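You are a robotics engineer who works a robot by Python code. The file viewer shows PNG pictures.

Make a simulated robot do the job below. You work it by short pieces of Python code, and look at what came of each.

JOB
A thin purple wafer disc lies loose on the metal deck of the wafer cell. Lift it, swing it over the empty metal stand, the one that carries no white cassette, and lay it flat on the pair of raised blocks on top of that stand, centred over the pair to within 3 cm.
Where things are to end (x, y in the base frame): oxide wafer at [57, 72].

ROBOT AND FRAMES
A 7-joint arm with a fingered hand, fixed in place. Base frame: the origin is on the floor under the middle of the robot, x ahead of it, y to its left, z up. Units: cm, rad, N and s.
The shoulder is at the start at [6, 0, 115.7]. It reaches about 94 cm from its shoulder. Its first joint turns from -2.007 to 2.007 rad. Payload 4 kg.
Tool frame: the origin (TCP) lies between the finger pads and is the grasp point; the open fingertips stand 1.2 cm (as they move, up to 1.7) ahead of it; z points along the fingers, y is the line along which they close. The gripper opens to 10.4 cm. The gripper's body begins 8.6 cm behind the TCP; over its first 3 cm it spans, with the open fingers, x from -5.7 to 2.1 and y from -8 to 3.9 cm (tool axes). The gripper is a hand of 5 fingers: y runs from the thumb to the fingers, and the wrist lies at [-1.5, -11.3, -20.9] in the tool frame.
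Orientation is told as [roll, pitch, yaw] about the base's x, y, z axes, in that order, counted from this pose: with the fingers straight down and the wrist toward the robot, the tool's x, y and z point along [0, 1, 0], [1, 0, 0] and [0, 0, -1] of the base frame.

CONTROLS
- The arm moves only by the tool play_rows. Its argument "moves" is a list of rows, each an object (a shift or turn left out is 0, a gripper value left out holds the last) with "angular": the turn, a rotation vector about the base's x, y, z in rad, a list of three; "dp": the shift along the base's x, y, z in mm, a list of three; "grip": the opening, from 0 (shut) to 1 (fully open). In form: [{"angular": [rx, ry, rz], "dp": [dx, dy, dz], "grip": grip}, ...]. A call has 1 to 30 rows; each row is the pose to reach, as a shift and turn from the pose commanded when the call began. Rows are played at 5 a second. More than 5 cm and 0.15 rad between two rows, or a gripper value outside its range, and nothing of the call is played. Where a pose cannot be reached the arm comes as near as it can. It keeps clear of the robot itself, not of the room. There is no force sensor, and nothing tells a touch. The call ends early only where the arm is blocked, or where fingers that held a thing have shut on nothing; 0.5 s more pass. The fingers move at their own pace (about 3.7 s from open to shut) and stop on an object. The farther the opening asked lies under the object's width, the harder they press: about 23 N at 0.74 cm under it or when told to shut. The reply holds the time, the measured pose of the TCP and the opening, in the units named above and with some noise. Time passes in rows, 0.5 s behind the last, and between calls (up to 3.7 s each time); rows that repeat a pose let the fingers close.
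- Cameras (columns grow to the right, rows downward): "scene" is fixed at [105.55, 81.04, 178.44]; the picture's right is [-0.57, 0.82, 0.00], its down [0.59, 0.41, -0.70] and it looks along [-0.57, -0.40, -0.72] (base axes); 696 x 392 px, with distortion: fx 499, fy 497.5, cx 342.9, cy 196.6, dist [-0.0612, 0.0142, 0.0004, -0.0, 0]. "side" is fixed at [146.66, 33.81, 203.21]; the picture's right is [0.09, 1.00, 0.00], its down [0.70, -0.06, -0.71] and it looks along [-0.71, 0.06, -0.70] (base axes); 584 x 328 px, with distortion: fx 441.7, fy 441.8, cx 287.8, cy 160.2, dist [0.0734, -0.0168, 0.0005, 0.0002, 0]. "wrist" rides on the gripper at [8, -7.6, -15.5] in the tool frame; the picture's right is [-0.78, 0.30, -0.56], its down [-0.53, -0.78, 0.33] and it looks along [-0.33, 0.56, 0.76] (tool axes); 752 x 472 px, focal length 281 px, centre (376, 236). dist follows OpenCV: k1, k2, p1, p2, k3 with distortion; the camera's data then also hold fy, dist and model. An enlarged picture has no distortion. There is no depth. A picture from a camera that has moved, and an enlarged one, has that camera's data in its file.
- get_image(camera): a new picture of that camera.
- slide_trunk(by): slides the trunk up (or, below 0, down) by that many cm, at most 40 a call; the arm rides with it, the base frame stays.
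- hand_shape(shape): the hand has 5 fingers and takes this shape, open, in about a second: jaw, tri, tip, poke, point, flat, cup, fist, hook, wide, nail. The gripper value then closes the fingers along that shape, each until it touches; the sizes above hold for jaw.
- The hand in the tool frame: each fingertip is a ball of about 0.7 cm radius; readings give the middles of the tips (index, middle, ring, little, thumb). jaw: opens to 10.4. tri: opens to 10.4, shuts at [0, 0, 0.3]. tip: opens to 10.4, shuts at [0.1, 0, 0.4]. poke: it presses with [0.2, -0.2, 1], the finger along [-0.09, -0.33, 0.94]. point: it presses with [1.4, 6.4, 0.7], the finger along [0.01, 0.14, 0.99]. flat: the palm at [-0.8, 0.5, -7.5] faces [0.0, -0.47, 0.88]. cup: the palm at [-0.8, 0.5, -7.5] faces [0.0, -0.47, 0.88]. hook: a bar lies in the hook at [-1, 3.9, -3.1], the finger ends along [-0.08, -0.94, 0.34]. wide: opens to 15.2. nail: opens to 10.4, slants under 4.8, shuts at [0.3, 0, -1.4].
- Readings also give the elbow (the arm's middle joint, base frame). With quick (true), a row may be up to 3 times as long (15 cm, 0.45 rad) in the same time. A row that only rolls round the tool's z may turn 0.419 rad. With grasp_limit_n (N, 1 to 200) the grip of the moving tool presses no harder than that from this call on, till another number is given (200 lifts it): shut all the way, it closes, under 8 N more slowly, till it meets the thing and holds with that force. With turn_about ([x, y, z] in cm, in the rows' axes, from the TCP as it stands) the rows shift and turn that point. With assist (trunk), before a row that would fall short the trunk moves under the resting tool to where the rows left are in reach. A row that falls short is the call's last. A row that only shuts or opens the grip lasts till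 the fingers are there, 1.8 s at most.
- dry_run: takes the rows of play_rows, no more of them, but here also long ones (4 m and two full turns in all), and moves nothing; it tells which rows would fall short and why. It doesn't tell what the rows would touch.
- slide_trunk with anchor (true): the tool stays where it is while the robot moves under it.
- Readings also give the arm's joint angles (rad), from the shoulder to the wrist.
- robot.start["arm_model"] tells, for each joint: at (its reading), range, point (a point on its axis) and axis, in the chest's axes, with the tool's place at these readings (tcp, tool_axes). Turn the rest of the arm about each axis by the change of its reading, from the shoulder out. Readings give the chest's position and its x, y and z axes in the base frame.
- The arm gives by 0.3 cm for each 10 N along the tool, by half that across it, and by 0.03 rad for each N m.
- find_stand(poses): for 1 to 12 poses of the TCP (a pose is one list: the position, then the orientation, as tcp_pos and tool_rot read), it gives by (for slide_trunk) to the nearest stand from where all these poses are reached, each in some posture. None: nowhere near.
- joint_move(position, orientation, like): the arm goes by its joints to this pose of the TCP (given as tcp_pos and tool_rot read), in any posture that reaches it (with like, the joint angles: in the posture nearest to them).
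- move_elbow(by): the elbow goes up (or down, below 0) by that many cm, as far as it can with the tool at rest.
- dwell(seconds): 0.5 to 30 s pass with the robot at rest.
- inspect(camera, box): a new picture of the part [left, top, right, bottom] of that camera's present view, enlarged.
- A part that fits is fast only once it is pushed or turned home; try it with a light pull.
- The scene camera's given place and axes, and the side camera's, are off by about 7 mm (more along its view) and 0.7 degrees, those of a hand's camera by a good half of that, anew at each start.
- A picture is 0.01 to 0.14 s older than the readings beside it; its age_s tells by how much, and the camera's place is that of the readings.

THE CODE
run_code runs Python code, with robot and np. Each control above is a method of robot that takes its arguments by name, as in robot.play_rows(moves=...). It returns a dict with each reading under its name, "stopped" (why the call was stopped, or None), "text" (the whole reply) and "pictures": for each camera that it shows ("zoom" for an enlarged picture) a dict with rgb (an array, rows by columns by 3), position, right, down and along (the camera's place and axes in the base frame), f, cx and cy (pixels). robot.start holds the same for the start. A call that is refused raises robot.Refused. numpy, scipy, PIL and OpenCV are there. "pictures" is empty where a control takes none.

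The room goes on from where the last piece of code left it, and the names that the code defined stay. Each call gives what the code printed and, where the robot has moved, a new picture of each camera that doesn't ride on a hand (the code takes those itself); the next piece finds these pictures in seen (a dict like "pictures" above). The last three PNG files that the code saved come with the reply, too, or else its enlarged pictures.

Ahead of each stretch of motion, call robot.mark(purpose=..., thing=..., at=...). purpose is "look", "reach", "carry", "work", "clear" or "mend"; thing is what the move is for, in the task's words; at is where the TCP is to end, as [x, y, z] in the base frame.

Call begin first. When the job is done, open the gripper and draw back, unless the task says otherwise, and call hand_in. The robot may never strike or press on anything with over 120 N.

Request:
begin()

```text
The code runs in /workdir/runs/start0.
time_s: 0.0
tcp_pos: [46.51, 8.21, 123.55]
tool_rot: [-0.001, 0.002, -0.001]
finger_gap: 10.36
shape: jaw
fingertips: [[0.56, 5.83, 0.32], [-1.06, 5.94, 0.4], [-2.82, 5.91, -0.04], [-4.28, 5.67, -1.91], [0.03, -5.89, 0.21]]
joint angles: [-0.239, -0.136, -0.012, 1.873, -0.195, 0.78, 0.321]
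elbow: [1.43, -1.13, 150.39]
trunk travel left (down, up): [-73.7, 25.3]
chest position: [0.06, 0.02, 115.65]
chest axes: [[1.0, 0.0, -0.0006], [0.0, 1.0, -0.0008], [0.0006, 0.0008, 1.0]]
at 0 s; pictures: scene, side
```

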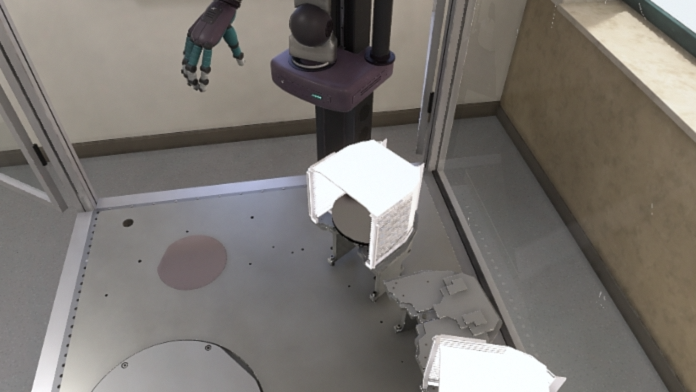

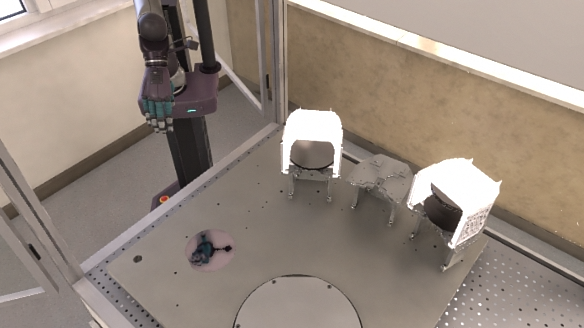

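```python
import json
print({k:(v if k!='pictures' else list(v)) for k,v in robot.start.items()})
from PIL import Image
def sv(p,n): Image.fromarray(p['rgb']).save(n)
z1=robot.inspect(camera='scene',box=[140,215,250,305]); 
z2=robot.inspect(camera='side',box=[170,215,255,285])
z3=robot.inspect(camera='scene',box=[370,250,520,360])
for i,z in enumerate([z1,z2,z3]):
    p=z['pictures']['zoom']; sv(p,f'z{i}.png'); print({k:v for k,v in p.items() if k!='rgb'},p['rgb'].shape)
```

```text
{'stopped': None, 'text': 'time_s: 0.0\ntcp_pos: [46.51, 8.21, 123.55]\ntool_rot: [-0.001, 0.002, -0.001]\nfinger_gap: 10.36\nshape: jaw\nfingertips: [[0.56, 5.83, 0.32], [-1.06, 5.94, 0.4], [-2.82, 5.91, -0.04], [-4.28, 5.67, -1.91], [0.03, -5.89, 0.21]]\njoint angles: [-0.239, -0.136, -0.012, 1.873, -0.195, 0.78, 0.321]\nelbow: [1.43, -1.13, 150.39]\ntrunk travel left (down, up): [-73.7, 25.3]\nchest position: [0.06, 0.02, 115.65]\nchest axes: [[1.0, 0.0, -0.0006], [0.0, 1.0, -0.0008], [0.0006, 0.0008, 1.0]]', 'time_s': 0.0, 'tcp_pos': [46.51, 8.21, 123.55], 'tool_rot': [-0.001, 0.002, -0.001], 'finger_gap': 10.36, 'shape': 'jaw', 'fingertips': [[0.56, 5.83, 0.32], [-1.06, 5.94, 0.4], [-2.82, 5.91, -0.04], [-4.28, 5.67, -1.91], [0.03, -5.89, 0.21]], 'joint angles': [-0.239, -0.136, -0.012, 1.873, -0.195, 0.78, 0.321], 'elbow': [1.43, -1.13, 150.39], 'trunk travel left (down, up)': [-73.7, 25.3], 'chest position': [0.06, 0.02, 115.65], 'chest axes': [[1.0, 0.0, -0.0006], [0.0, 1.0, -0.0008], [0.0006, 0.0008, 1.0]], 'pictures': ['scene', 'wrist', 'side'], 'arm_model': {'at': [-0.23981, -0.13544, -0.01292, 1.87274, -0.19583, 0.78034, 0.32166], 'range': [[-1.95477, 1.95477], [-0.31416, 2.70526], [-2.56563, 2.56563], [0.03491, 2.6529], [-2.86234, 2.86234], [-2.00713, 2.00713], [-3.00197, 3.00197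]], 'point': [[5.94, -0.08, -9.99], [5.93, -0.09, 0.01], [4.55, -0.43, 10.42], [1.32, -1.24, 34.69], [12.08, 1.25, 32.84], [34.95, 6.54, 28.92], [39.17, 6.55, 23.33]], 'axis': [[0.0006, 0.0008, -1.0], [-0.2375, 0.9714, 0.0006], [-0.1318, -0.0328, 0.9907], [-0.225, 0.9744, 0.0024], [0.9609, 0.2223, -0.165], [-0.2521, 0.9489, -0.1897], [0.6024, 0.0005, -0.7982]], 'slides': [False, False, False, False, False, False, False], 'tcp': [46.32, 8.06, 8.0], 'tool_axes': [[0.0002, 1.0, 0.0008], [1.0, -0.0002, 0.0008], [0.0008, 0.0008, -1.0]]}}
{'position': array([105.55,  81.04, 178.44]), 'right': array([-0.5719,  0.8203,  0.    ]), 'down': array([ 0.5889,  0.4106, -0.6961]), 'along': array([-0.571 , -0.3981, -0.7179]), 'f': 2122.8, 'cx': 983.1, 'cy': -78.8, 'age_s': 0.088} (390, 696, 3)
{'position': array([146.66,  33.81, 203.21]), 'right': array([0.0869, 0.9962, 0.    ]), 'down': array([ 0.6982, -0.0609, -0.7133]), 'along': array([-0.7106,  0.062 , -0.7009]), 'f': 2077.6, 'cx': 644.1, 'cy': -256.1, 'age_s': 0.097} (327, 584, 3)
{'position': array([105.55,  81.04, 178.44]), 'right': array([-0.5719,  0.8203,  0.    ]), 'down': array([ 0.5889,  0.4106, -0.6961]), 'along': array([-0.571 , -0.3981, -0.7179]), 'f': 1727.4, 'cx': -9.9, 'cy': -185.8, 'age_s': 0.088} (390, 696, 3)
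at 0 s; pictures: z0.png, z1.png, z2.png
```

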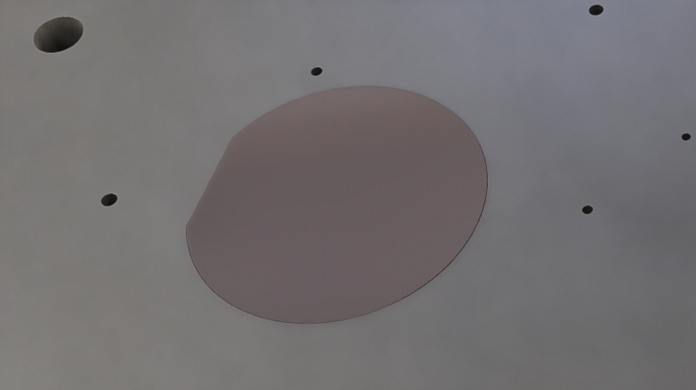

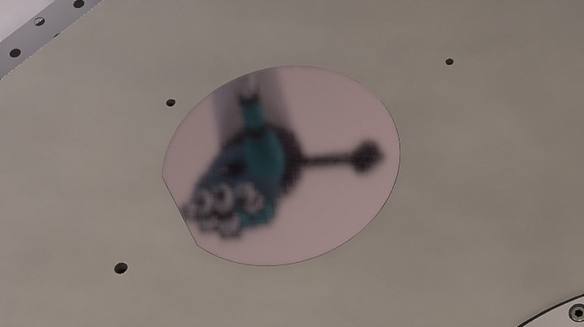

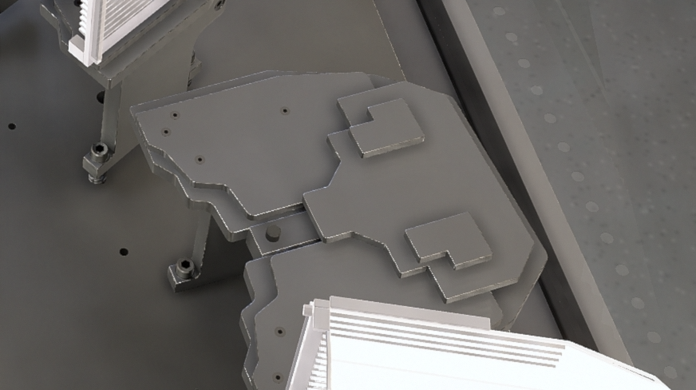

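```python
z4=robot.inspect(camera='side',box=[335,140,425,230])
w0=robot.get_image(camera='wrist')
Z=[z['pictures']['zoom'] for z in (z1,z2,z3,z4)]
sv(Z[3],'z3.png'); sv(w0['pictures']['wrist'],'w0.png')
print({k:v for k,v in Z[3].items() if k!='rgb'})
print({k:v for k,v in w0['pictures']['wrist'].items() if k!='rgb'})
z5=robot.inspect(camera='side',box=[350,150,420,195]);Z.append(z5['pictures']['zoom']);sv(Z[4],'z4.png')
print({k:v for k,v in Z[4].items() if k!='rgb'})
```

```text
{'position': array([146.66,  33.81, 203.21]), 'right': array([0.0869, 0.9962, 0.    ]), 'down': array([ 0.6982, -0.0609, -0.7133]), 'along': array([-0.7106,  0.062 , -0.7009]), 'f': 1610.9, 'cx': -42.3, 'cy': 73.5, 'age_s': 0.097}
{'position': array([ 38.87,  16.17, 139.15]), 'right': array([ 0.2951, -0.7757,  0.5579]), 'down': array([-0.7771, -0.5346, -0.3323]), 'along': array([ 0.556 , -0.3355, -0.7604]), 'f': 281.4, 'cx': 376.0, 'cy': 236.0, 'age_s': 0.081}
{'position': array([146.66,  33.81, 203.21]), 'right': array([0.0869, 0.9962, 0.    ]), 'down': array([ 0.6982, -0.0609, -0.7133]), 'along': array([-0.7106,  0.062 , -0.7009]), 'f': 3218.8, 'cx': -412.6, 'cy': 73.9, 'age_s': 0.097}
at 0 s; pictures: z3.png, w0.png, z4.png
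```

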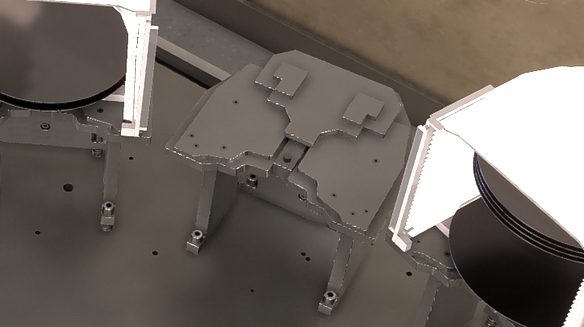

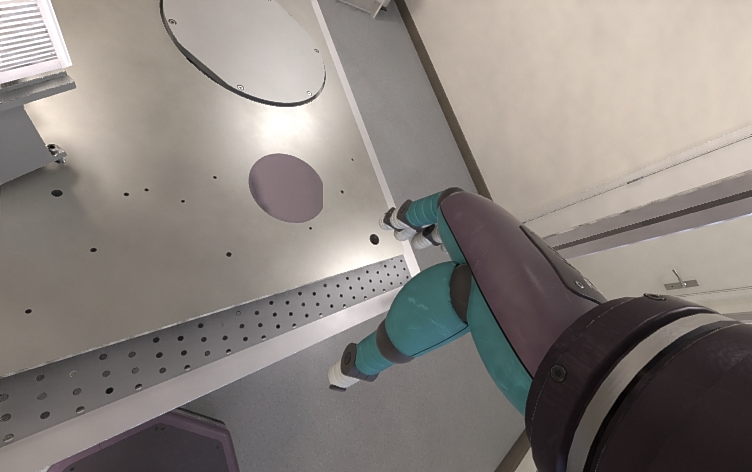

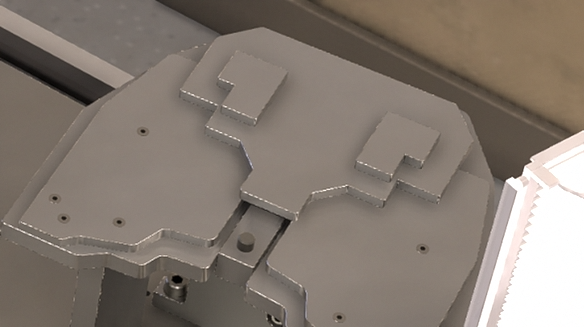

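```python
import cv2
from scipy.optimize import least_squares
from scipy.spatial.transform import Rotation as Rot
np.set_printoptions(precision=3,suppress=True)
def ray(p,u,v):
    d=np.array(p['right'])*(u-p['cx'])/p['f']+np.array(p['down'])*(v-p['cy'])/p.get('fy',p['f'])+np.array(p['along'])
    return np.array(p['position'],float),d/np.linalg.norm(d)
def tri(*rs):
    A=np.zeros((3,3));b=np.zeros(3)
    for o,d in rs:
        M=np.eye(3)-np.outer(d,d);A+=M;b+=M@o
    x=np.linalg.solve(A,b)
    return x,[round(float(np.linalg.norm(np.cross(x-o,d))),2) for o,d in rs]
def onz(p,u,v,z):
    o,d=ray(p,u,v);return o+d*(z-o[2])/d[2]
def proj(p,X):
    d=np.array(X)-p['position'];z=d@p['along']
    return np.array([p['cx']+p['f']*(d@p['right'])/z,p['cy']+p['f']*(d@p['down'])/z]).T
W0=w0['pictures']['wrist']
for a,b,c in [((316.5,71.5),(171,102.5),(310.5,228)),((109,199.5),(121,268),(342,192)),((587.5,209.5),(449.5,61.5),(215,177.5))]:
    print(tri(ray(Z[0],*a),ray(Z[1],*b)),tri(ray(Z[0],*a),ray(Z[1],*b),ray(W0,*c)))
print('stand')
for a,b in [((285,111),(142.5,131.5)),((175,115),(55,198.5)),((200,159.5),(119,222)),((402,98),(287,70)),((425,138),(256,120)),((467,212),(389,112)),((492,256),(440,131)),((405,231),(356,162)),((368,108),(237,51))]:
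    print(a,tri(ray(Z[2],*a),ray(Z[4],*b)))
zw=robot.inspect(camera='wrist',box=[205,130,385,260]);ZW=zw['pictures']['zoom'];sv(ZW,'zw.png');print({k:v for k,v in ZW.items() if k!='rgb'})
```

```text
(array([65.915, 10.685, 93.013]), [0.7, 0.7]) (array([65.582,  9.799, 92.432]), [0.92, 0.9, 1.04])
(array([77.752,  8.584, 93.08 ]), [0.6, 0.6]) (array([77.36 ,  7.609, 92.291]), [0.83, 0.85, 0.98])
(array([64.501, 28.602, 93.306]), [0.76, 0.76]) (array([64.029, 27.595, 92.169]), [0.88, 1.22, 1.27])
stand
(285, 111) (array([ 57.06 ,  64.898, 108.381]), [0.91, 0.91])
(175, 115) (array([ 60.34 ,  60.618, 108.307]), [0.86, 0.86])
(200, 159.5) (array([ 61.913,  62.908, 108.411]), [0.86, 0.86])
(402, 98) (array([ 56.529,  70.171, 111.887]), [0.16, 0.16])
(425, 138) (array([ 52.689,  70.943, 104.832]), [0.35, 0.35])
(467, 212) (array([ 58.303,  74.628, 109.964]), [0.89, 0.89])
(492, 256) (array([ 59.69 ,  76.414, 110.017]), [0.98, 0.98])
(405, 231) (array([ 60.634,  72.707, 109.652]), [0.87, 0.87])
(368, 108) (array([ 56.686,  68.591, 111.879]), [1.26, 1.26])
{'position': array([ 38.87,  16.17, 139.15]), 'right': array([ 0.295, -0.776,  0.558]), 'down': array([-0.777, -0.535, -0.332]), 'along': array([ 0.556, -0.336, -0.76 ]), 'f': 1021.6, 'cx': 670.1, 'cy': 384.9, 'age_s': 0.081}
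at 0 s; pictures: zw.png
```

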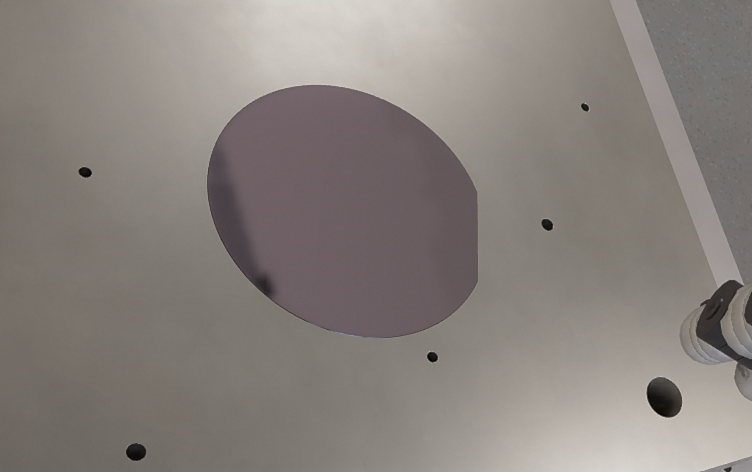

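```python
def contour(p,seed,thr):
    im=cv2.GaussianBlur(p['rgb'].astype(np.float32),(0,0),1.0)
    m=((im[...,0]+im[...,2])/2-im[...,1])
    mk=(m>thr).astype(np.uint8)
    cs,_=cv2.findContours(mk,cv2.RETR_EXTERNAL,cv2.CHAIN_APPROX_NONE)
    c=[c for c in cs if cv2.pointPolygonTest(c,seed,False)>=0][0][:,0,:]
    return c,m
def fitc(P):
    r=least_squares(lambda x:np.linalg.norm(P[:,:2]-x[:2],axis=1)-x[2],[*P[:,:2].mean(0),6],loss='cauchy',f_scale=0.05)
    return r.x,np.median(np.abs(r.fun))
C={}
for n,p,seed in [('scene',Z[0],(340,200)),('side',Z[1],(330,220)),('wrist',ZW,(340,200))]:
    c,m=contour(p,seed,4);C[n]=c
    print(n,m[seed[1],seed[0]],m[300,60],len(c))
    for z in (90,91,92,93):
        P=np.array([onz(p,u,v,z) for u,v in c]);print(z,fitc(P))
for p,a,b in [(Z[0],(232,139),(187,229)),(Z[1],(162,175),(198,246)),(ZW,(477,191),(478,282))]:
    A=onz(p,*a,92);B=onz(p,*b,92);print(A,B,np.linalg.norm(A-B))
```

```text
scene 6.195671 -0.0664444 765
90 (array([70.505, 16.095,  7.525]), np.float64(0.018729574416066264))
91 (array([70.901, 16.829,  7.44 ]), np.float64(0.018540130957337198))
92 (array([71.297, 17.564,  7.355]), np.float64(0.01833713907637513))
93 (array([71.694, 18.298,  7.27 ]), np.float64(0.01814246708580214))
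side 11.047668 1.4592133 624
90 (array([68.118, 17.148,  7.651]), np.float64(0.021695042066928405))
91 (array([68.812, 17.296,  7.583]), np.float64(0.02152951741070641))
92 (array([69.505, 17.443,  7.516]), np.float64(0.02136391987927455))
93 (array([70.199, 17.59 ,  7.448]), np.float64(0.02119856241847451))
wrist 9.083473 -0.86182404 747
90 (array([72.657, 15.885,  7.639]), np.float64(0.022296816718699652))
91 (array([71.969, 15.891,  7.483]), np.float64(0.02190943648693011))
92 (array([71.282, 15.897,  7.328]), np.float64(0.02151641457115705))
93 (array([70.594, 15.903,  7.172]), np.float64(0.020945558240226703))
[71.796 10.272 92.   ] [76.928 12.824 92.   ] 5.731860994407743
[69.907  9.993 92.   ] [75.279 12.591 92.   ] 5.967909277698914
[76.912 11.036 92.   ] [71.676  8.473 92.   ] 5.829524363097728
at 0 s; pictures: none, as the robot has not moved
```

```python
def insp(cam,box,name=None):
    p=robot.inspect(camera=cam,box=[int(round(b)) for b in box])['pictures']['zoom']
    if name: sv(p,name)
    return p
a1=insp('wrist',[310,330,410,400],'a1.png')
a2=insp('wrist',[365,185,465,260],'a2.png')
a3=insp('scene',[60,165,200,260],'a3.png')
```

```text
at 0 s; pictures: a1.png, a2.png, a3.png
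```

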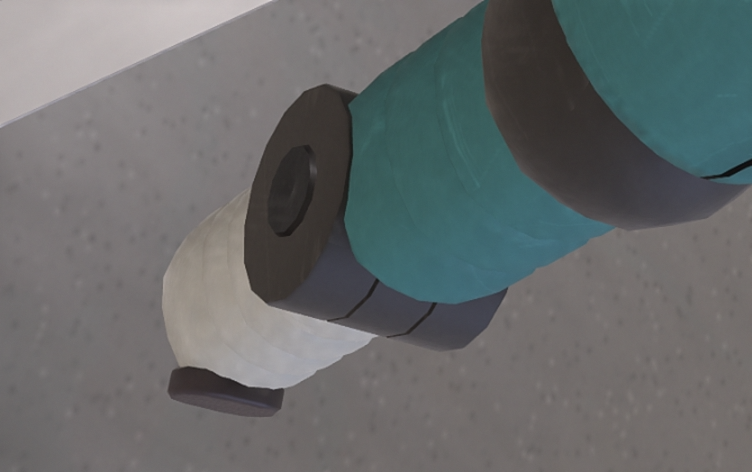

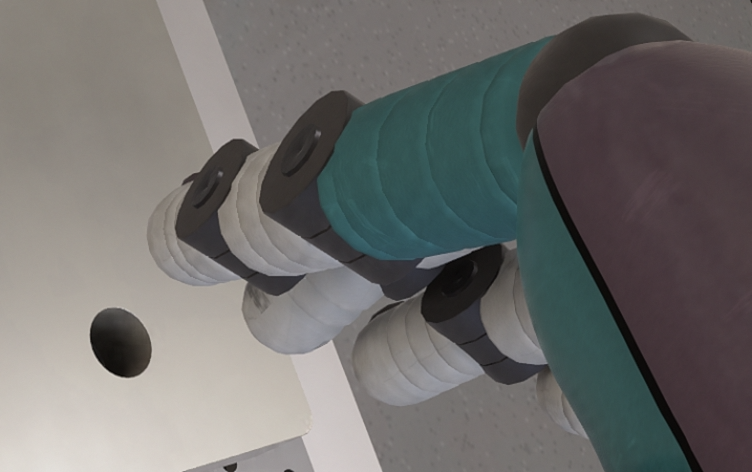

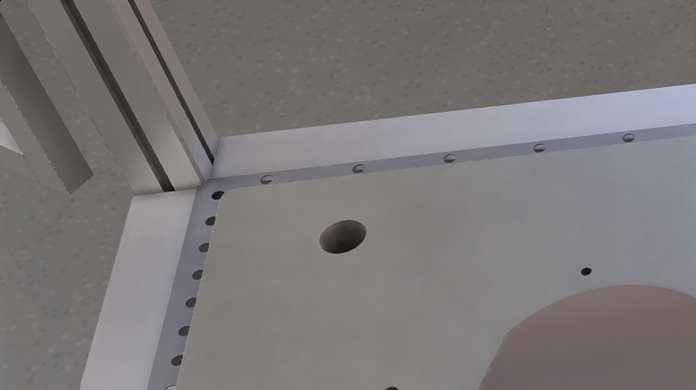

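```python
a4=insp('side',[70,225,200,328],'a4.png')
a5=insp('wrist',[220,220,440,370],'a5.png')
a6=insp('side',[410,210,584,328],'a6.png')
```

```text
at 0 s; pictures: a4.png, a5.png, a6.png
```

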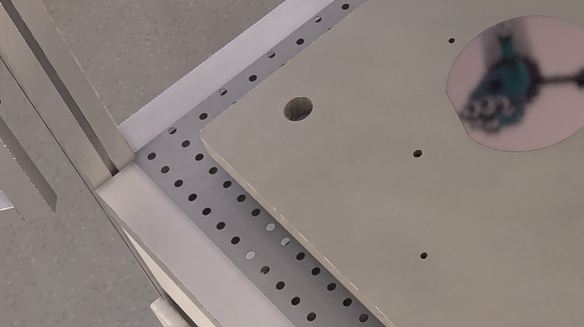

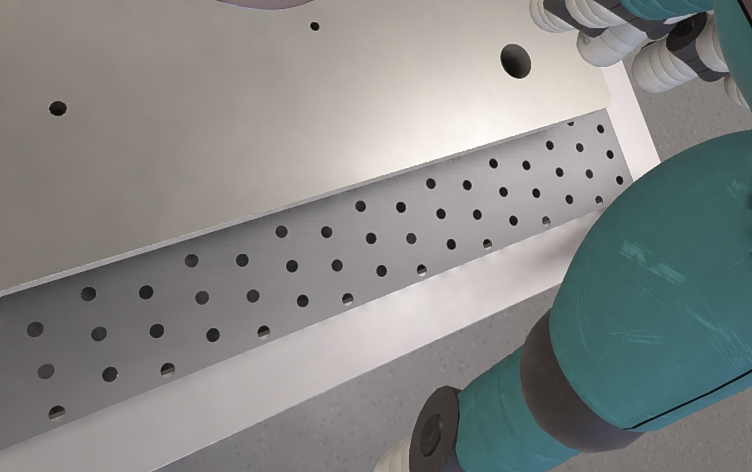

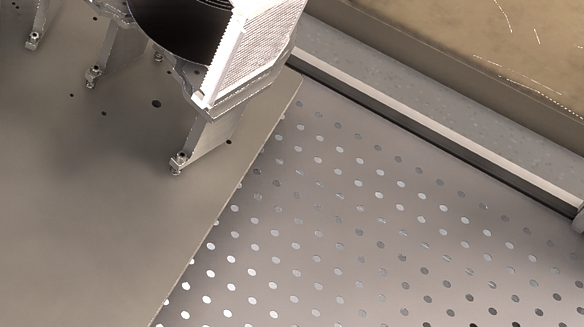

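```python
def tiles(cam,W,H,x0,y0,x1,y1,k):
    out=[];w=W/k/1.15;h=H/k/1.15
    for y in np.arange(y0,y1,h):
        for x in np.arange(x0,x1,w):
            xx=min(x,W-w-1);yy=min(y,H-h-1)
            out.append(insp(cam,[xx,yy,xx+w,yy+h]))
    return out
T={'scene':tiles('scene',696,392,40,0,560,392,4),'side':tiles('side',584,328,60,60,510,328,4),'wrist':tiles('wrist',752,472,0,0,470,440,3)}
print({k:len(v) for k,v in T.items()})
def ortho(ps,z,xr,yr,res=0.1):
    xs=np.arange(xr[1],xr[0],-res);ys=np.arange(yr[1],yr[0],-res)
    X,Y=np.meshgrid(xs,ys,indexing='ij');P=np.stack([X,Y,np.full_like(X,z)],-1).reshape(-1,3)
    out=np.zeros(X.shape+(3,),np.uint8)
    for p in ps:
        uv=proj(p,P).reshape(X.shape+(2,)).astype(np.float32)
        h,w=p['rgb'].shape[:2]
        ok=(uv[...,0]>1)&(uv[...,0]<w-2)&(uv[...,1]>1)&(uv[...,1]<h-2)&(((P-p['position'])@p['along']).reshape(X.shape)>0)
        im=cv2.remap(p['rgb'],uv[...,0],uv[...,1],cv2.INTER_LINEAR)
        out[ok]=im[ok]
    for x in range(int(np.ceil(xr[0]/10))*10,int(xr[1]),10):
        r=int((xr[1]-x)/res);cv2.line(out,(0,r),(12,r),(255,255,0),1);cv2.putText(out,str(x),(14,r+4),0,0.4,(255,255,0),1)
    for y in range(int(np.ceil(yr[0]/10))*10,int(yr[1]),10):
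        c=int((yr[1]-y)/res);cv2.line(out,(c,0),(c,12),(255,255,0),1);cv2.putText(out,str(y),(c-8,24),0,0.4,(255,255,0),1)
    return out
for k in T: Image.fromarray(ortho(T[k],91.5,(35,115),(-15,95))).save(f'o_{k}.png')
```

```text
{'scene': 20, 'side': 16, 'wrist': 12}
at 0 s; pictures: o_scene.png, o_side.png, o_wrist.png
```

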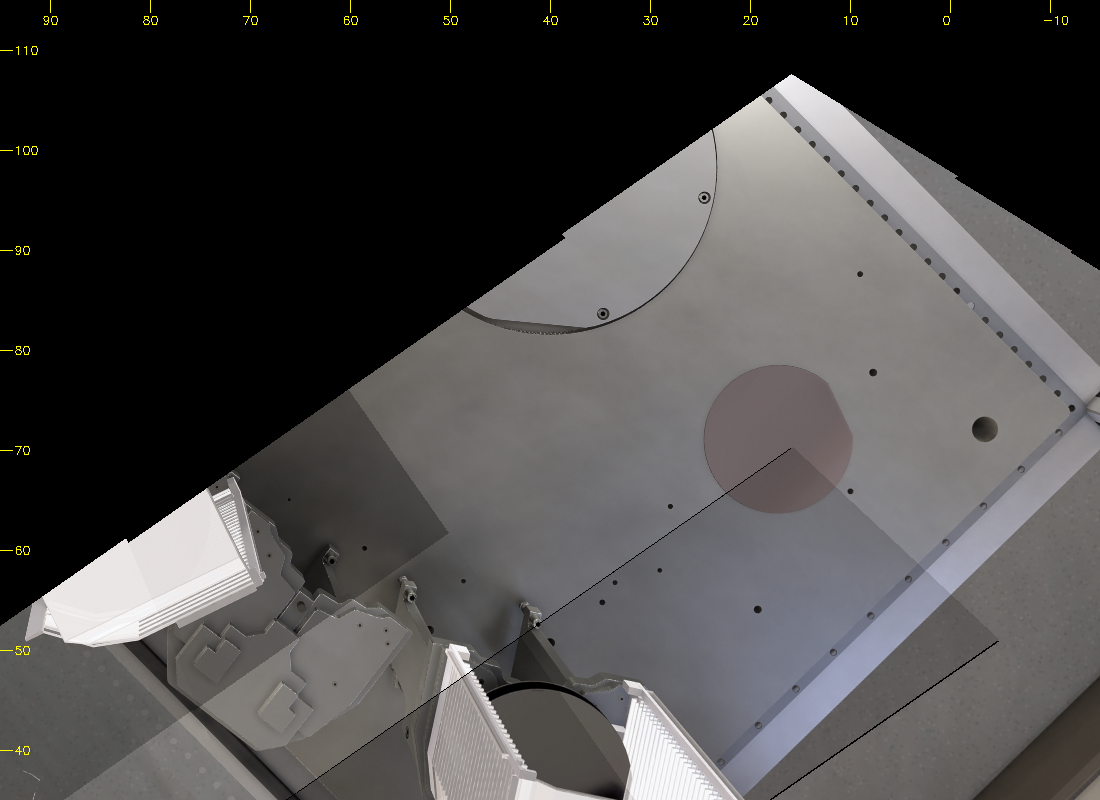

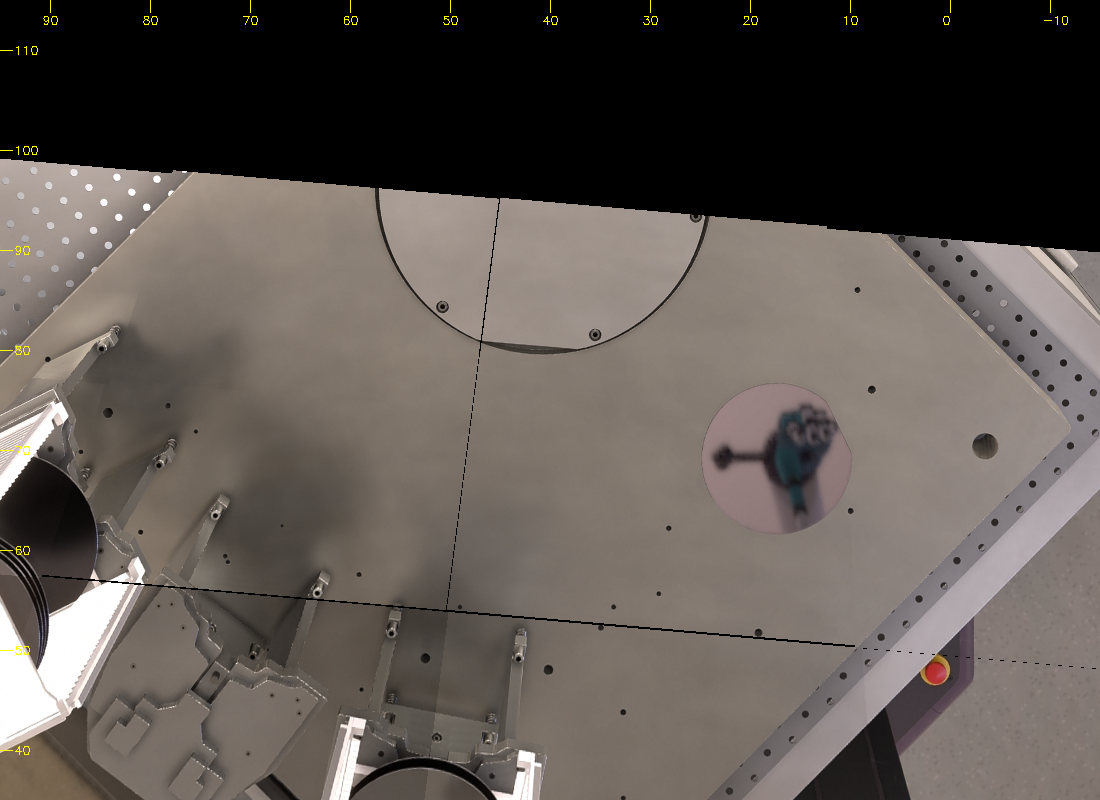

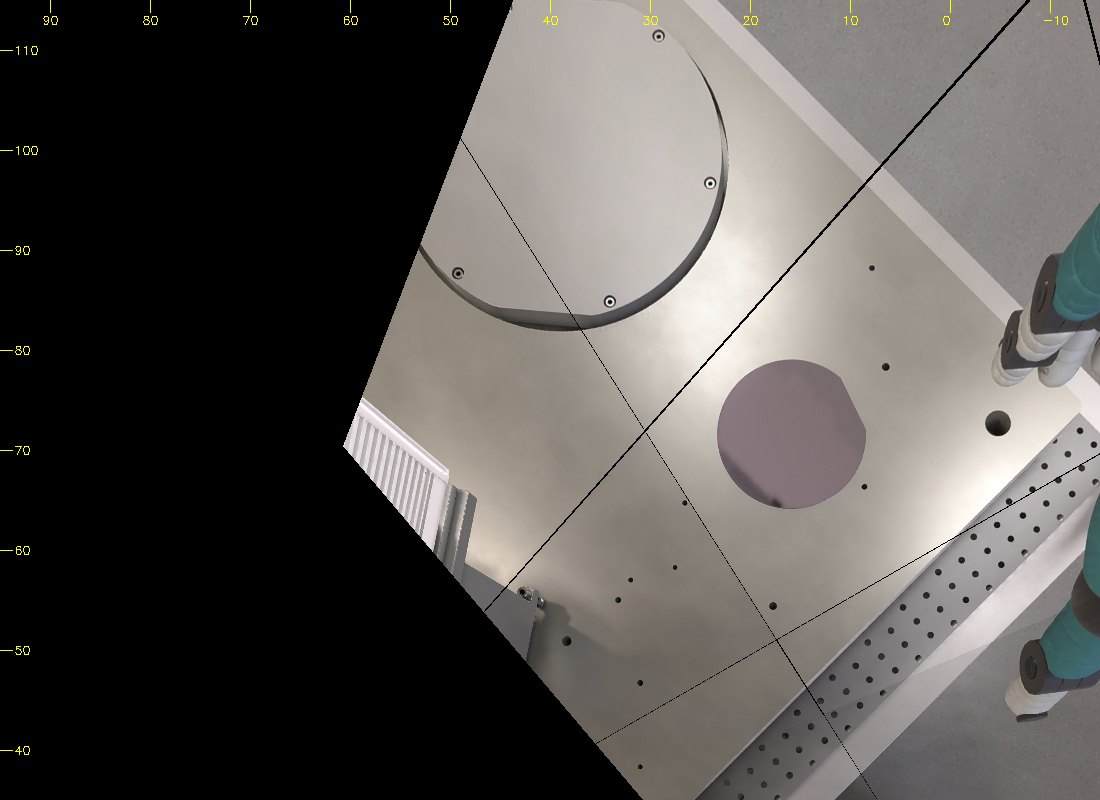

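```python
def o2w(c,r): return np.array([115-r*0.1,95-c*0.1,91.5])
def refine(ps,P,rad=0.8):
    im=ortho(ps,P[2],(P[0]-rad,P[0]+rad),(P[1]-rad,P[1]+rad),0.02).astype(float).mean(2)
    bg=np.median(np.r_[im[0],im[-1],im[:,0],im[:,-1]])
    im[im==0]=bg
    m=(im<bg*0.72).astype(np.uint8)
    m=cv2.morphologyEx(m,cv2.MORPH_CLOSE,np.ones((7,7)))
    r,c=np.nonzero(m)
    if len(r)<10: return P
    return np.array([P[0]+rad-r.mean()*0.02,P[1]+rad-c.mean()*0.02,P[2]])
H={'h1':[(850,491),(850,511),(864,486)],'h2':[(873,372),(871,389),(885,367)],'h3':[(860,274),(857,290),(872,268)],'h4':[(670,506),(668,528),(685,503)],
'h5':[(660,570),(658,593),(675,567)],'h6':[(615,582),(613,607),(630,580)],'h7':[(602,602),(601,627),(618,600)],'h8':[(757,609),(758,632),(773,606)],
'h9':[(985,429),(985,446),(998,423)],'h10':[None,(548,670),(566,641)],'h11':[None,(623,712),(640,683)],'h12':[(463,581),(459,607),None],'h13':[(364,548),(359,574),None],
's1':[(704.5,197.5),(696,216),(710,183)],'s2':[(603,313.5),(595,334.5),(610,301.5)],'s3':[None,(442.5,306.5),(458,273)]}
cams=['scene','side','wrist']
OBS=[] # (cam, point, origin, dir, toolR)
R0=np.array([[0,1,0],[1,0,0],[0,0,-1.]]).T
def toolR(r): return Rot.from_euler('xyz',r).as_matrix()@R0
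for n,l in H.items():
    for cam,uv in zip(cams,l):
        if uv is None: continue
        P=o2w(*uv)
        if n[0]=='h' and n!='h9': P=refine(T[cam],P)
        o=T[cam][0]['position'] if cam!='wrist' else np.mean([t['position'] for t in T[cam]],0);d=P-o
        OBS.append((cam,n,o,d/np.linalg.norm(d),R0))
for n,a,b in [('t1',(285,111),(142.5,131.5)),('t2',(175,115),(55,198.5)),('t3',(200,159.5),(119,222)),('t4',(280,331),(339,317)),('b1',(467,212),(389,112)),('b2',(492,256),(440,131)),('b3',(405,231),(356,162)),('b4',(402,98),(237,51)),('b5',(425,138),(287,70)),('b6',(363,154),(256,118))]:
    OBS.append(('scene',n,*ray(Z[2],*a),R0));OBS.append(('side',n,*ray(Z[4],*b),R0))
def corr(cp,cam,o,d,Rt):
    x=cp[cam]
    if cam=='wrist': return o+Rt@x[:3],Rot.from_rotvec(Rt@x[3:]).apply(d)
    return o+x[:3],Rot.from_rotvec(x[3:]).apply(d)
EDGE=[]
for cam,p in zip(cams,[Z[0],Z[1],ZW]):
    c=C[cam][::12];P=np.array([onz(p,u,v,91.5) for u,v in c]);f,_=fitc(P)
    ok=np.abs(np.linalg.norm(P[:,:2]-f[:2],axis=1)-f[2])<0.06
    EDGE.append((cam,p['position'],np.array([ray(p,*uv)[1] for uv in c[ok]]),R0))
KNOWN=[]
def BA():
    names=sorted({o[1] for o in OBS})
    X0=np.array([tri(*[(o[2],o[3]) for o in OBS if o[1]==n])[0] for n in names])
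    def un(x): return {c:x[6*i:6*i+6] for i,c in enumerate(cams)},x[18],x[19:21],dict(zip(names,x[21:].reshape(-1,3)))
    def res(x):
        cp,zd,wc,X=un(x);r=[]
        for c in cams:
            s=0.55 if c=='wrist' else 1
            r+=list(cp[c][:3]/(0.5*s))+list(cp[c][3:]/(0.008*s))
        for cam,n,o,d,Rt in OBS:
            o,d=corr(cp,cam,o,d,Rt);r+=list(np.cross(X[n]-o,d)/(0.06 if n[0] in 'h' else 0.09))
        for cam,Xk,o,d,Rt,s in KNOWN:
            o,d=corr(cp,cam,o,d,Rt);r+=list(np.cross(Xk-o,d)/s)
        for n in names:
            if n[0]=='h': r.append((X[n][2]-zd)/0.02)
        for cam,o,D,Rt in EDGE:
            o,D=corr(cp,cam,o,D,Rt);P=o+D*((zd+0.05-o[2])/D[:,2])[:,None]
            r+=list((np.linalg.norm(P[:,:2]-wc,axis=1)-7.5)/0.25)
        return np.array(r)
    s=least_squares(res,np.r_[np.zeros(18),91.5,71,17,X0.ravel()])
    cov=np.linalg.inv(s.jac.T@s.jac)
    print('cost',s.cost,len(s.fun),'sd z,wc',np.sqrt(np.diag(cov))[18:21])
    return un(s.x)
CP,ZD,WC,PX=BA();print(CP,ZD,WC)
for n in PX: print(n,PX[n])
```

```text
cost 10.297425542260681 371 sd z,wc [0.31  0.255 0.264]
{'scene': array([ 0.29 , -0.194,  0.096,  0.001,  0.004,  0.009]), 'side': array([ 0.817, -0.333, -0.123, -0.006, -0.01 ,  0.003]), 'wrist': array([ 0.159, -0.335, -0.008,  0.005,  0.002, -0.003])} 90.85879005354664 [71.342 16.236]
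b1 [ 57.07   74.186 106.836]
b2 [ 58.368  76.065 106.73 ]
b3 [ 59.522  72.208 106.565]
b4 [ 52.816  68.762 106.687]
b5 [ 54.106  70.674 106.541]
b6 [ 56.875  68.653 106.706]
h1 [66.125  8.875 90.857]
h10 [50.471 38.981 90.858]
h11 [46.259 31.525 90.858]
h12 [56.666 47.817 90.858]
h13 [59.902 57.852 90.859]
h2 [78.166  6.757 90.86 ]
h3 [88.083  8.193 90.861]
h4 [64.442 27.024 90.859]
h5 [57.955 28.009 90.857]
h6 [56.663 32.508 90.858]
h7 [54.634 33.773 90.859]
h8 [54.077 18.073 90.856]
h9 [72.512 -4.631 90.859]
s1 [95.711 24.375 91.578]
s2 [84.004 34.353 91.55 ]
s3 [86.805 49.478 91.585]
t1 [ 56.188  64.118 105.648]
t2 [ 59.667  59.74  105.697]
t3 [ 61.189  62.097 105.692]
t4 [ 66.994  69.746 105.726]
at 0 s; pictures: none, as the robot has not moved
```

```python
def cal(p,cam,Rt=R0):
    q=dict(p)
    for k in ('right','down','along'):
        q['position'],q[k]=corr(CP,cam,np.array(p['position'],float),np.array(p[k],float),Rt)
    return q
TC={k:[cal(p,k) for p in T[k]] for k in T}
A3,A4,A5=cal(a3,'scene'),cal(a4,'side'),cal(a5,'wrist')
print('frame outer corner',tri(ray(A3,133,195),ray(A4,96,188)),tri(ray(A3,219,137),ray(A4,119,127)))
print('corner hole',tri(ray(A3,217,195),ray(A4,151,156)),tri(ray(A3,266,180),ray(A4,172,130)))
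print('deck edge',onz(A3,230,189,ZD),onz(A3,690,140,ZD),onz(A3,177,385,ZD),onz(A5,605,107,ZD),onz(A5,0,291,ZD),onz(A4,205,125,ZD),onz(A4,360,3,ZD))
for z in (88,86,84):
    ims=[ortho(TC[k],z,(35,85),(-20,25),0.1) for k in cams]
    Image.fromarray(np.hstack(ims)).save(f'e{z}.png')
```

```text
frame outer corner (array([ 75.79 , -23.776,  85.177]), [0.06, 0.06]) (array([ 69.848, -22.864,  85.949]), [0.03, 0.03])
corner hole (array([ 72.723, -19.531,  85.086]), [0.02, 0.02]) (array([ 70.093, -18.132,  85.104]), [0.05, 0.05])
deck edge [ 74.04  -13.103  90.859] [55.282  6.143 90.859] [84.614 -3.028 90.859] [ 73.632 -12.723  90.859] [45.314 15.452 90.859] [ 73.541 -12.761  90.859] [60.916 -0.36  90.859]
at 0 s; pictures: e88.png, e86.png, e84.png
```

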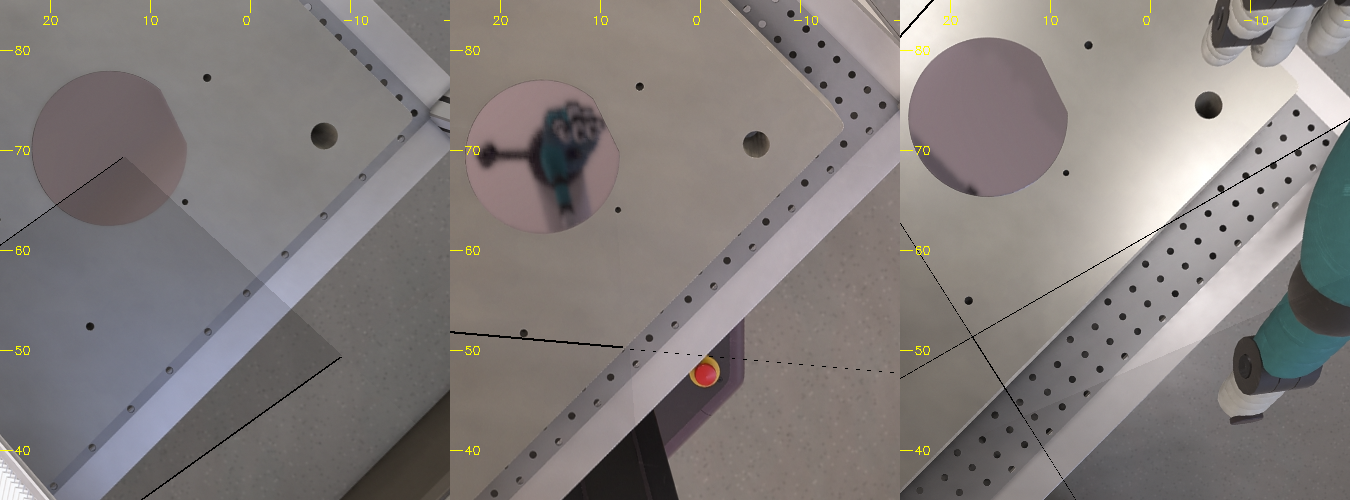

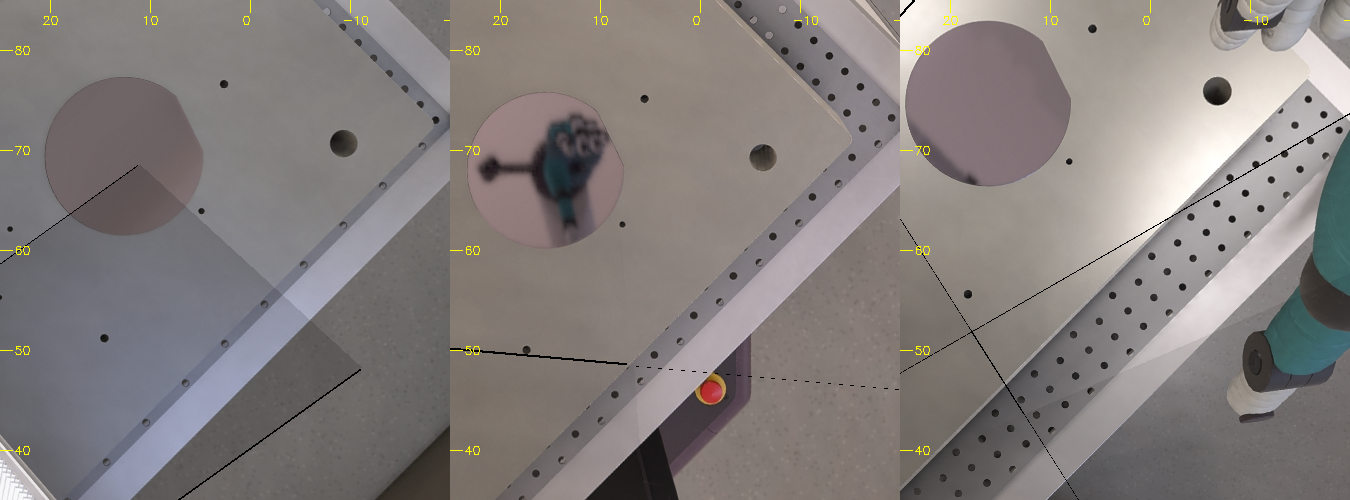

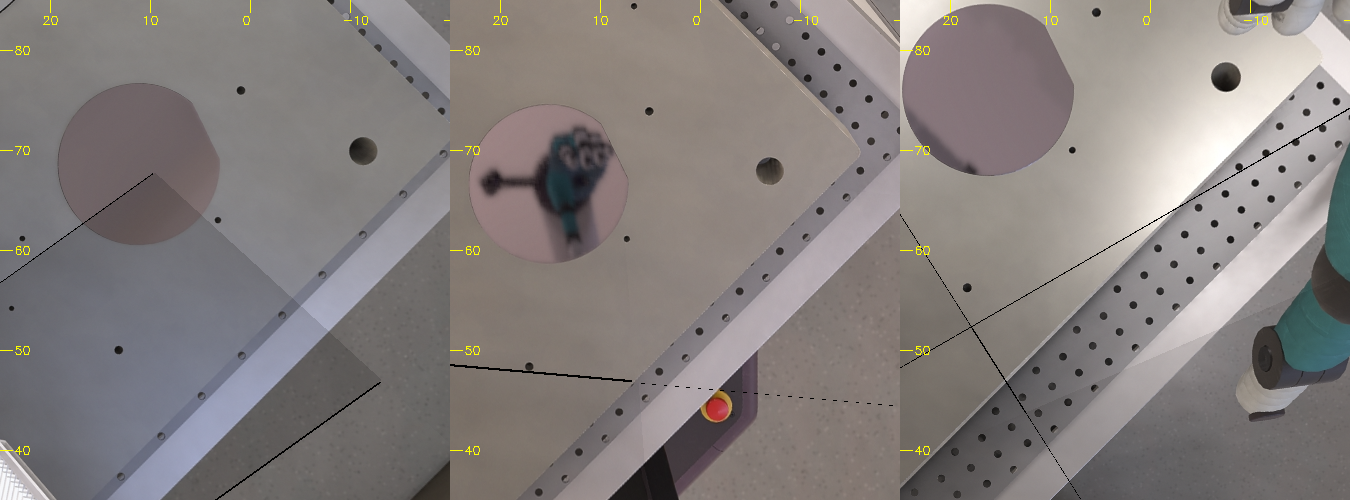

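```python
c1=cal(insp('scene',[290,125,440,285],'c1.png'),'scene')
c2=cal(insp('side',[255,95,365,205],'c2.png'),'side')
ims=[ortho(TC[k],105.7,(40,80),(50,90),0.06) for k in cams[:2]]
Image.fromarray(np.hstack(ims)).save('st.png')
```

```text
at 0 s; pictures: c1.png, c2.png, st.png
```

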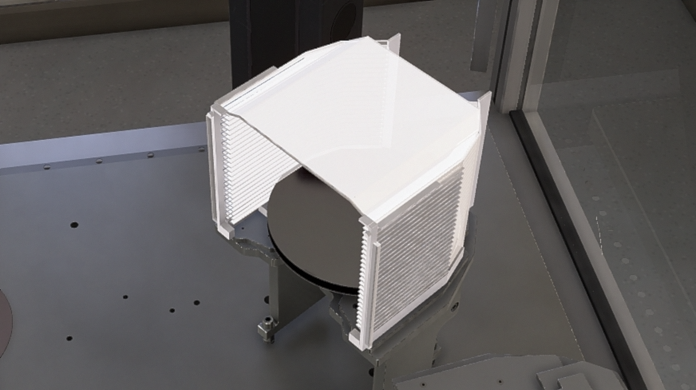

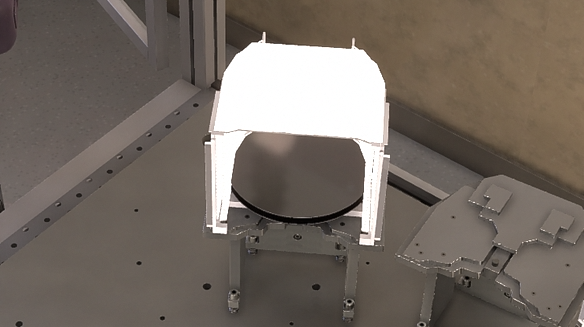

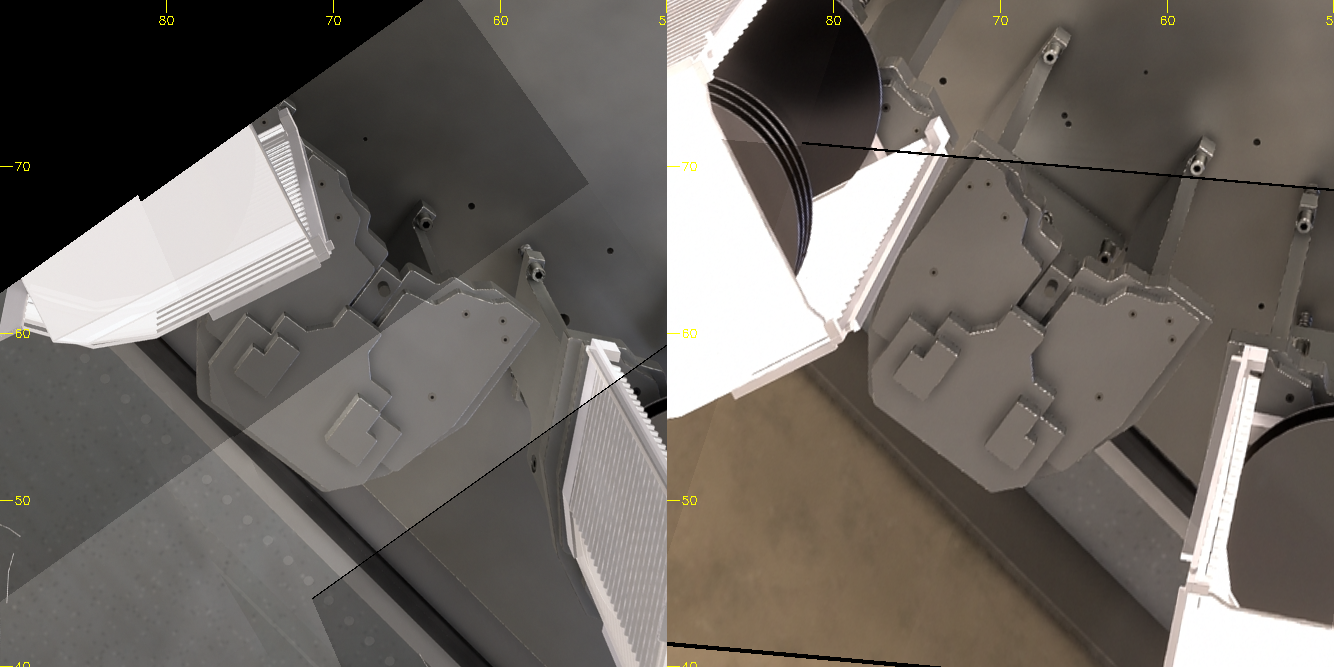

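```python
for n,a,b in [('c1 top front R',(222,107),(212,133)),('c1 top front L',(376,222),(385,146)),('c1 pin R',(399,34),(264,33)),('c1 pin L',(489,92),(353,38)),('c1 back R',(367,37),(249,43)),('c1 back L',(480,108),(363,51)),('c1 bot R',(226,238),(220,232)),('c1 bot L',(360,348),(372,244)),('post base',(498,112),(211,89)),('post base2',(521,111),(228,82))]:
    print(n,tri(ray(c1,*a),ray(c2,*b)))
print('glass seal',[onz(c1,u,v,85.3) for u,v in [(515,115),(655,388),(545,115),(693,388)]])
print('deck left edge',[onz(cal(Z[2],'scene'),u,v,ZD) for u,v in [(376,5),(404,78)]])
d1=cal(insp('scene',[400,325,580,391],'d1.png'),'scene')
d2=cal(insp('side',[395,145,515,265],'d2.png'),'side')
d3=cal(insp('side',[100,0,320,140],'d3.png'),'side')
```

```text
c1 top front R (array([ 56.341,  39.493, 119.514]), [0.01, 0.01])
c1 top front L (array([ 60.245,  55.107, 120.433]), [0.2, 0.2])
c1 pin R (array([ 42.488,  45.849, 120.107]), [0.01, 0.01])
c1 pin L (array([ 44.316,  54.674, 120.196]), [0.05, 0.05])
c1 back R (array([ 44.347,  44.155, 120.33 ]), [0.06, 0.06])
c1 back L (array([ 46.805,  55.237, 120.631]), [0.06, 0.06])
c1 bot R (array([ 57.401,  40.115, 106.8  ]), [0.16, 0.16])
c1 bot L (array([ 60.683,  54.868, 107.365]), [0.0, 0.0])
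post base (array([12.011, 42.357, 87.076]), [0.11, 0.11])
post base2 (array([11.264, 44.694, 87.712]), [0.27, 0.27])
glass seal [array([ 9.352, 43.367, 85.3  ]), array([34.649, 71.413, 85.3  ]), array([ 7.366, 46.137, 85.3  ]), array([32.611, 74.266, 85.3  ])]
deck left edge [array([35.53 , 61.547, 90.859]), array([39.671, 65.527, 90.859])]
at 0 s; pictures: d1.png, d2.png, d3.png
```

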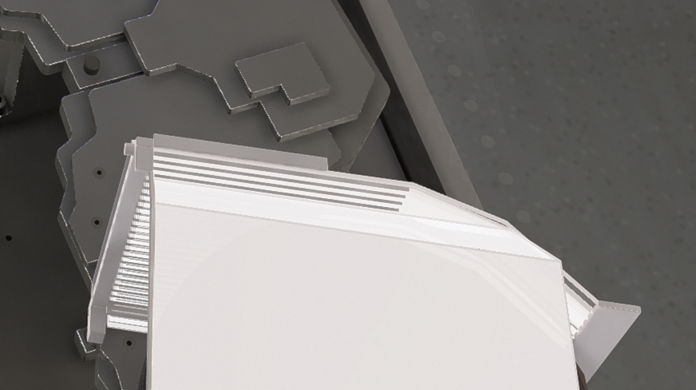

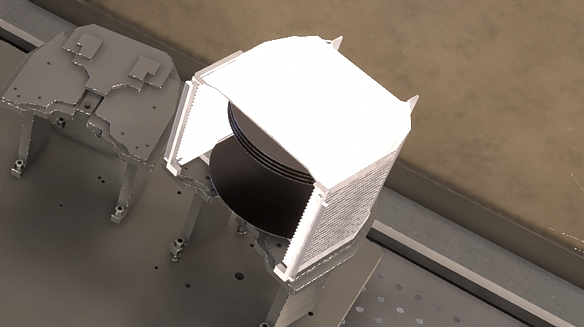

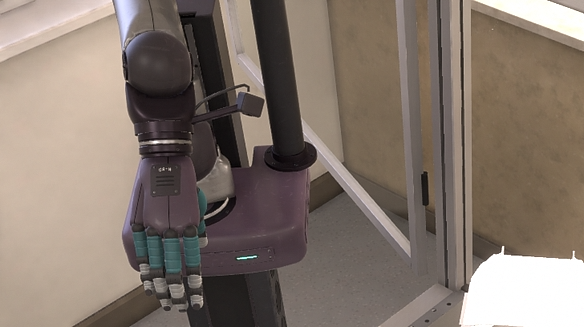

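```python
T['scene2']=tiles('scene',696,392,380,100,620,392,4)
TC['scene2']=[cal(p,'scene') for p in T['scene2']]
T['side2']=tiles('side',584,328,240,90,584,328,4)
TC['side2']=[cal(p,'side') for p in T['side2']]
Image.fromarray(np.hstack([ortho(TC[k],85.2,(0,90),(30,130),0.14) for k in ('scene2','side2')])).save('gl.png')
r1=cal(insp('side',[125,10,215,80],'r1.png'),'side')
r2=cal(insp('scene',[165,0,275,100],'r2.png'),'scene')
```

```text
at 0 s; pictures: gl.png, r1.png, r2.png
```

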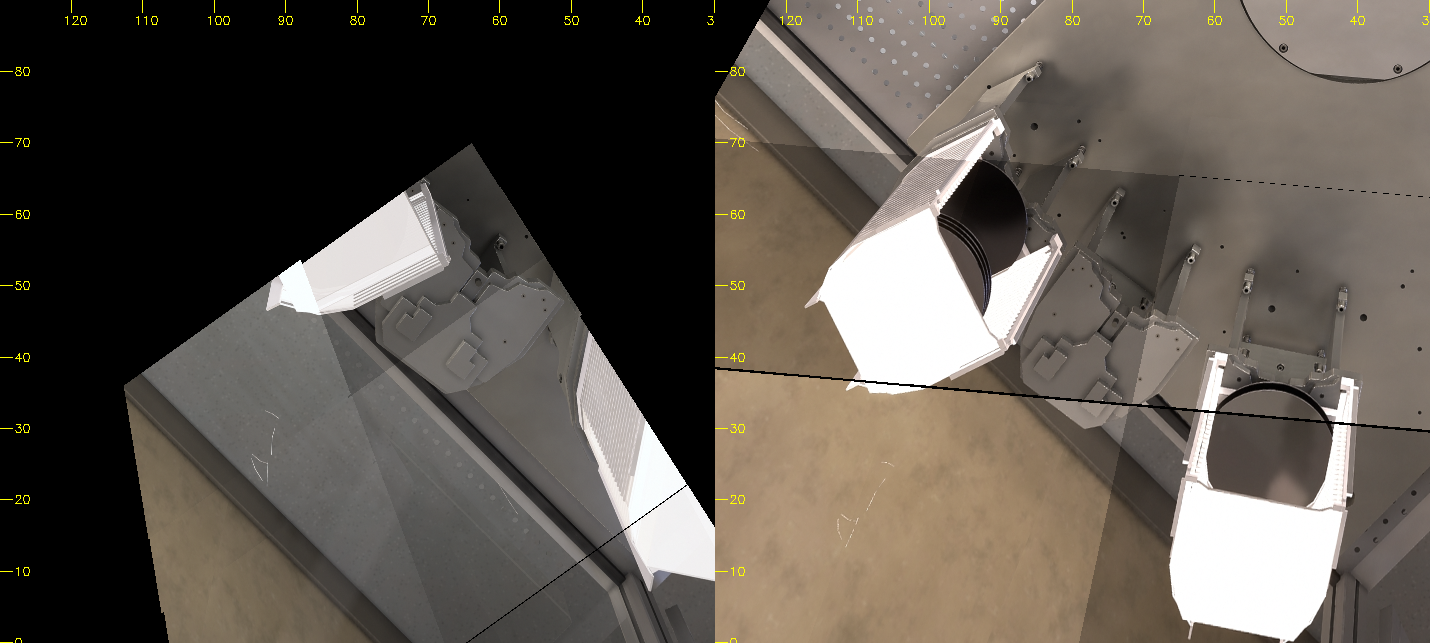

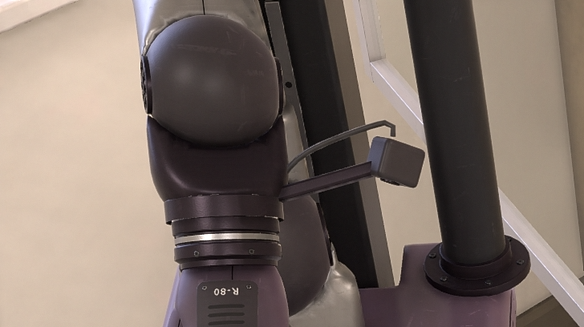

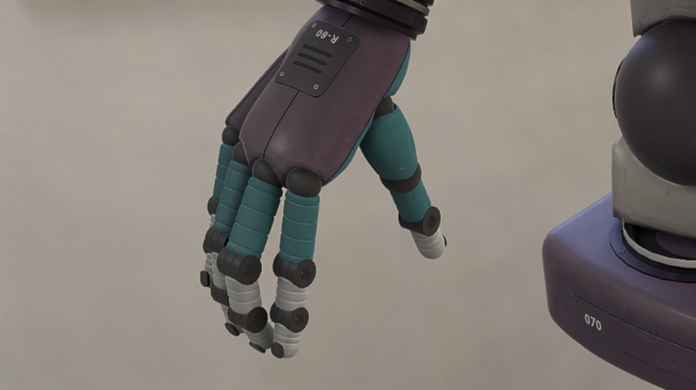

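```python
print('wrist px',proj(r1,[35.2,6.7,144.45]),'cam px',proj(r1,[38.9,16.2,139.05]),'cm/px',((np.array([35.2,6.7,144.45])-r1['position'])@r1['along'])/r1['f'])
st=robot.start
for t in st['fingertips']: print(proj(r2,np.array(st['tcp_pos'])+R0@t))
g1=cal(insp('scene',[590,180,695,250],'g1.png'),'scene')
g2=cal(insp('side',[500,205,583,260],'g2.png'),'side')
g3=cal(insp('scene',[405,135,495,205],'g3.png'),'scene')
print('c2 pin',tri(ray(d1,640,307),ray(d2,342,38)),'c2 front',tri(ray(d1,150,140),ray(d2,196,76)),tri(ray(d1,560,261),ray(d2,320,37)),tri(ray(d1,326,157),ray(d2,241,51)))
```

```text
wrist px [213.482  68.628] cam px [391.649 178.234] cm/px 0.05715364407611858
[287.704 327.336]
[265.065 319.649]
[240.779 301.583]
[217.515 260.022]
[434.582 228.607]
c2 pin (array([ 68.975,  88.291, 120.316]), [0.12, 0.12]) c2 front (array([ 72.819,  72.833, 120.417]), [0.04, 0.04]) (array([ 69.59 ,  85.607, 121.307]), [0.12, 0.12]) (array([ 70.036,  77.983, 120.509]), [0.09, 0.09])
at 0 s; pictures: g1.png, g2.png, g3.png
```

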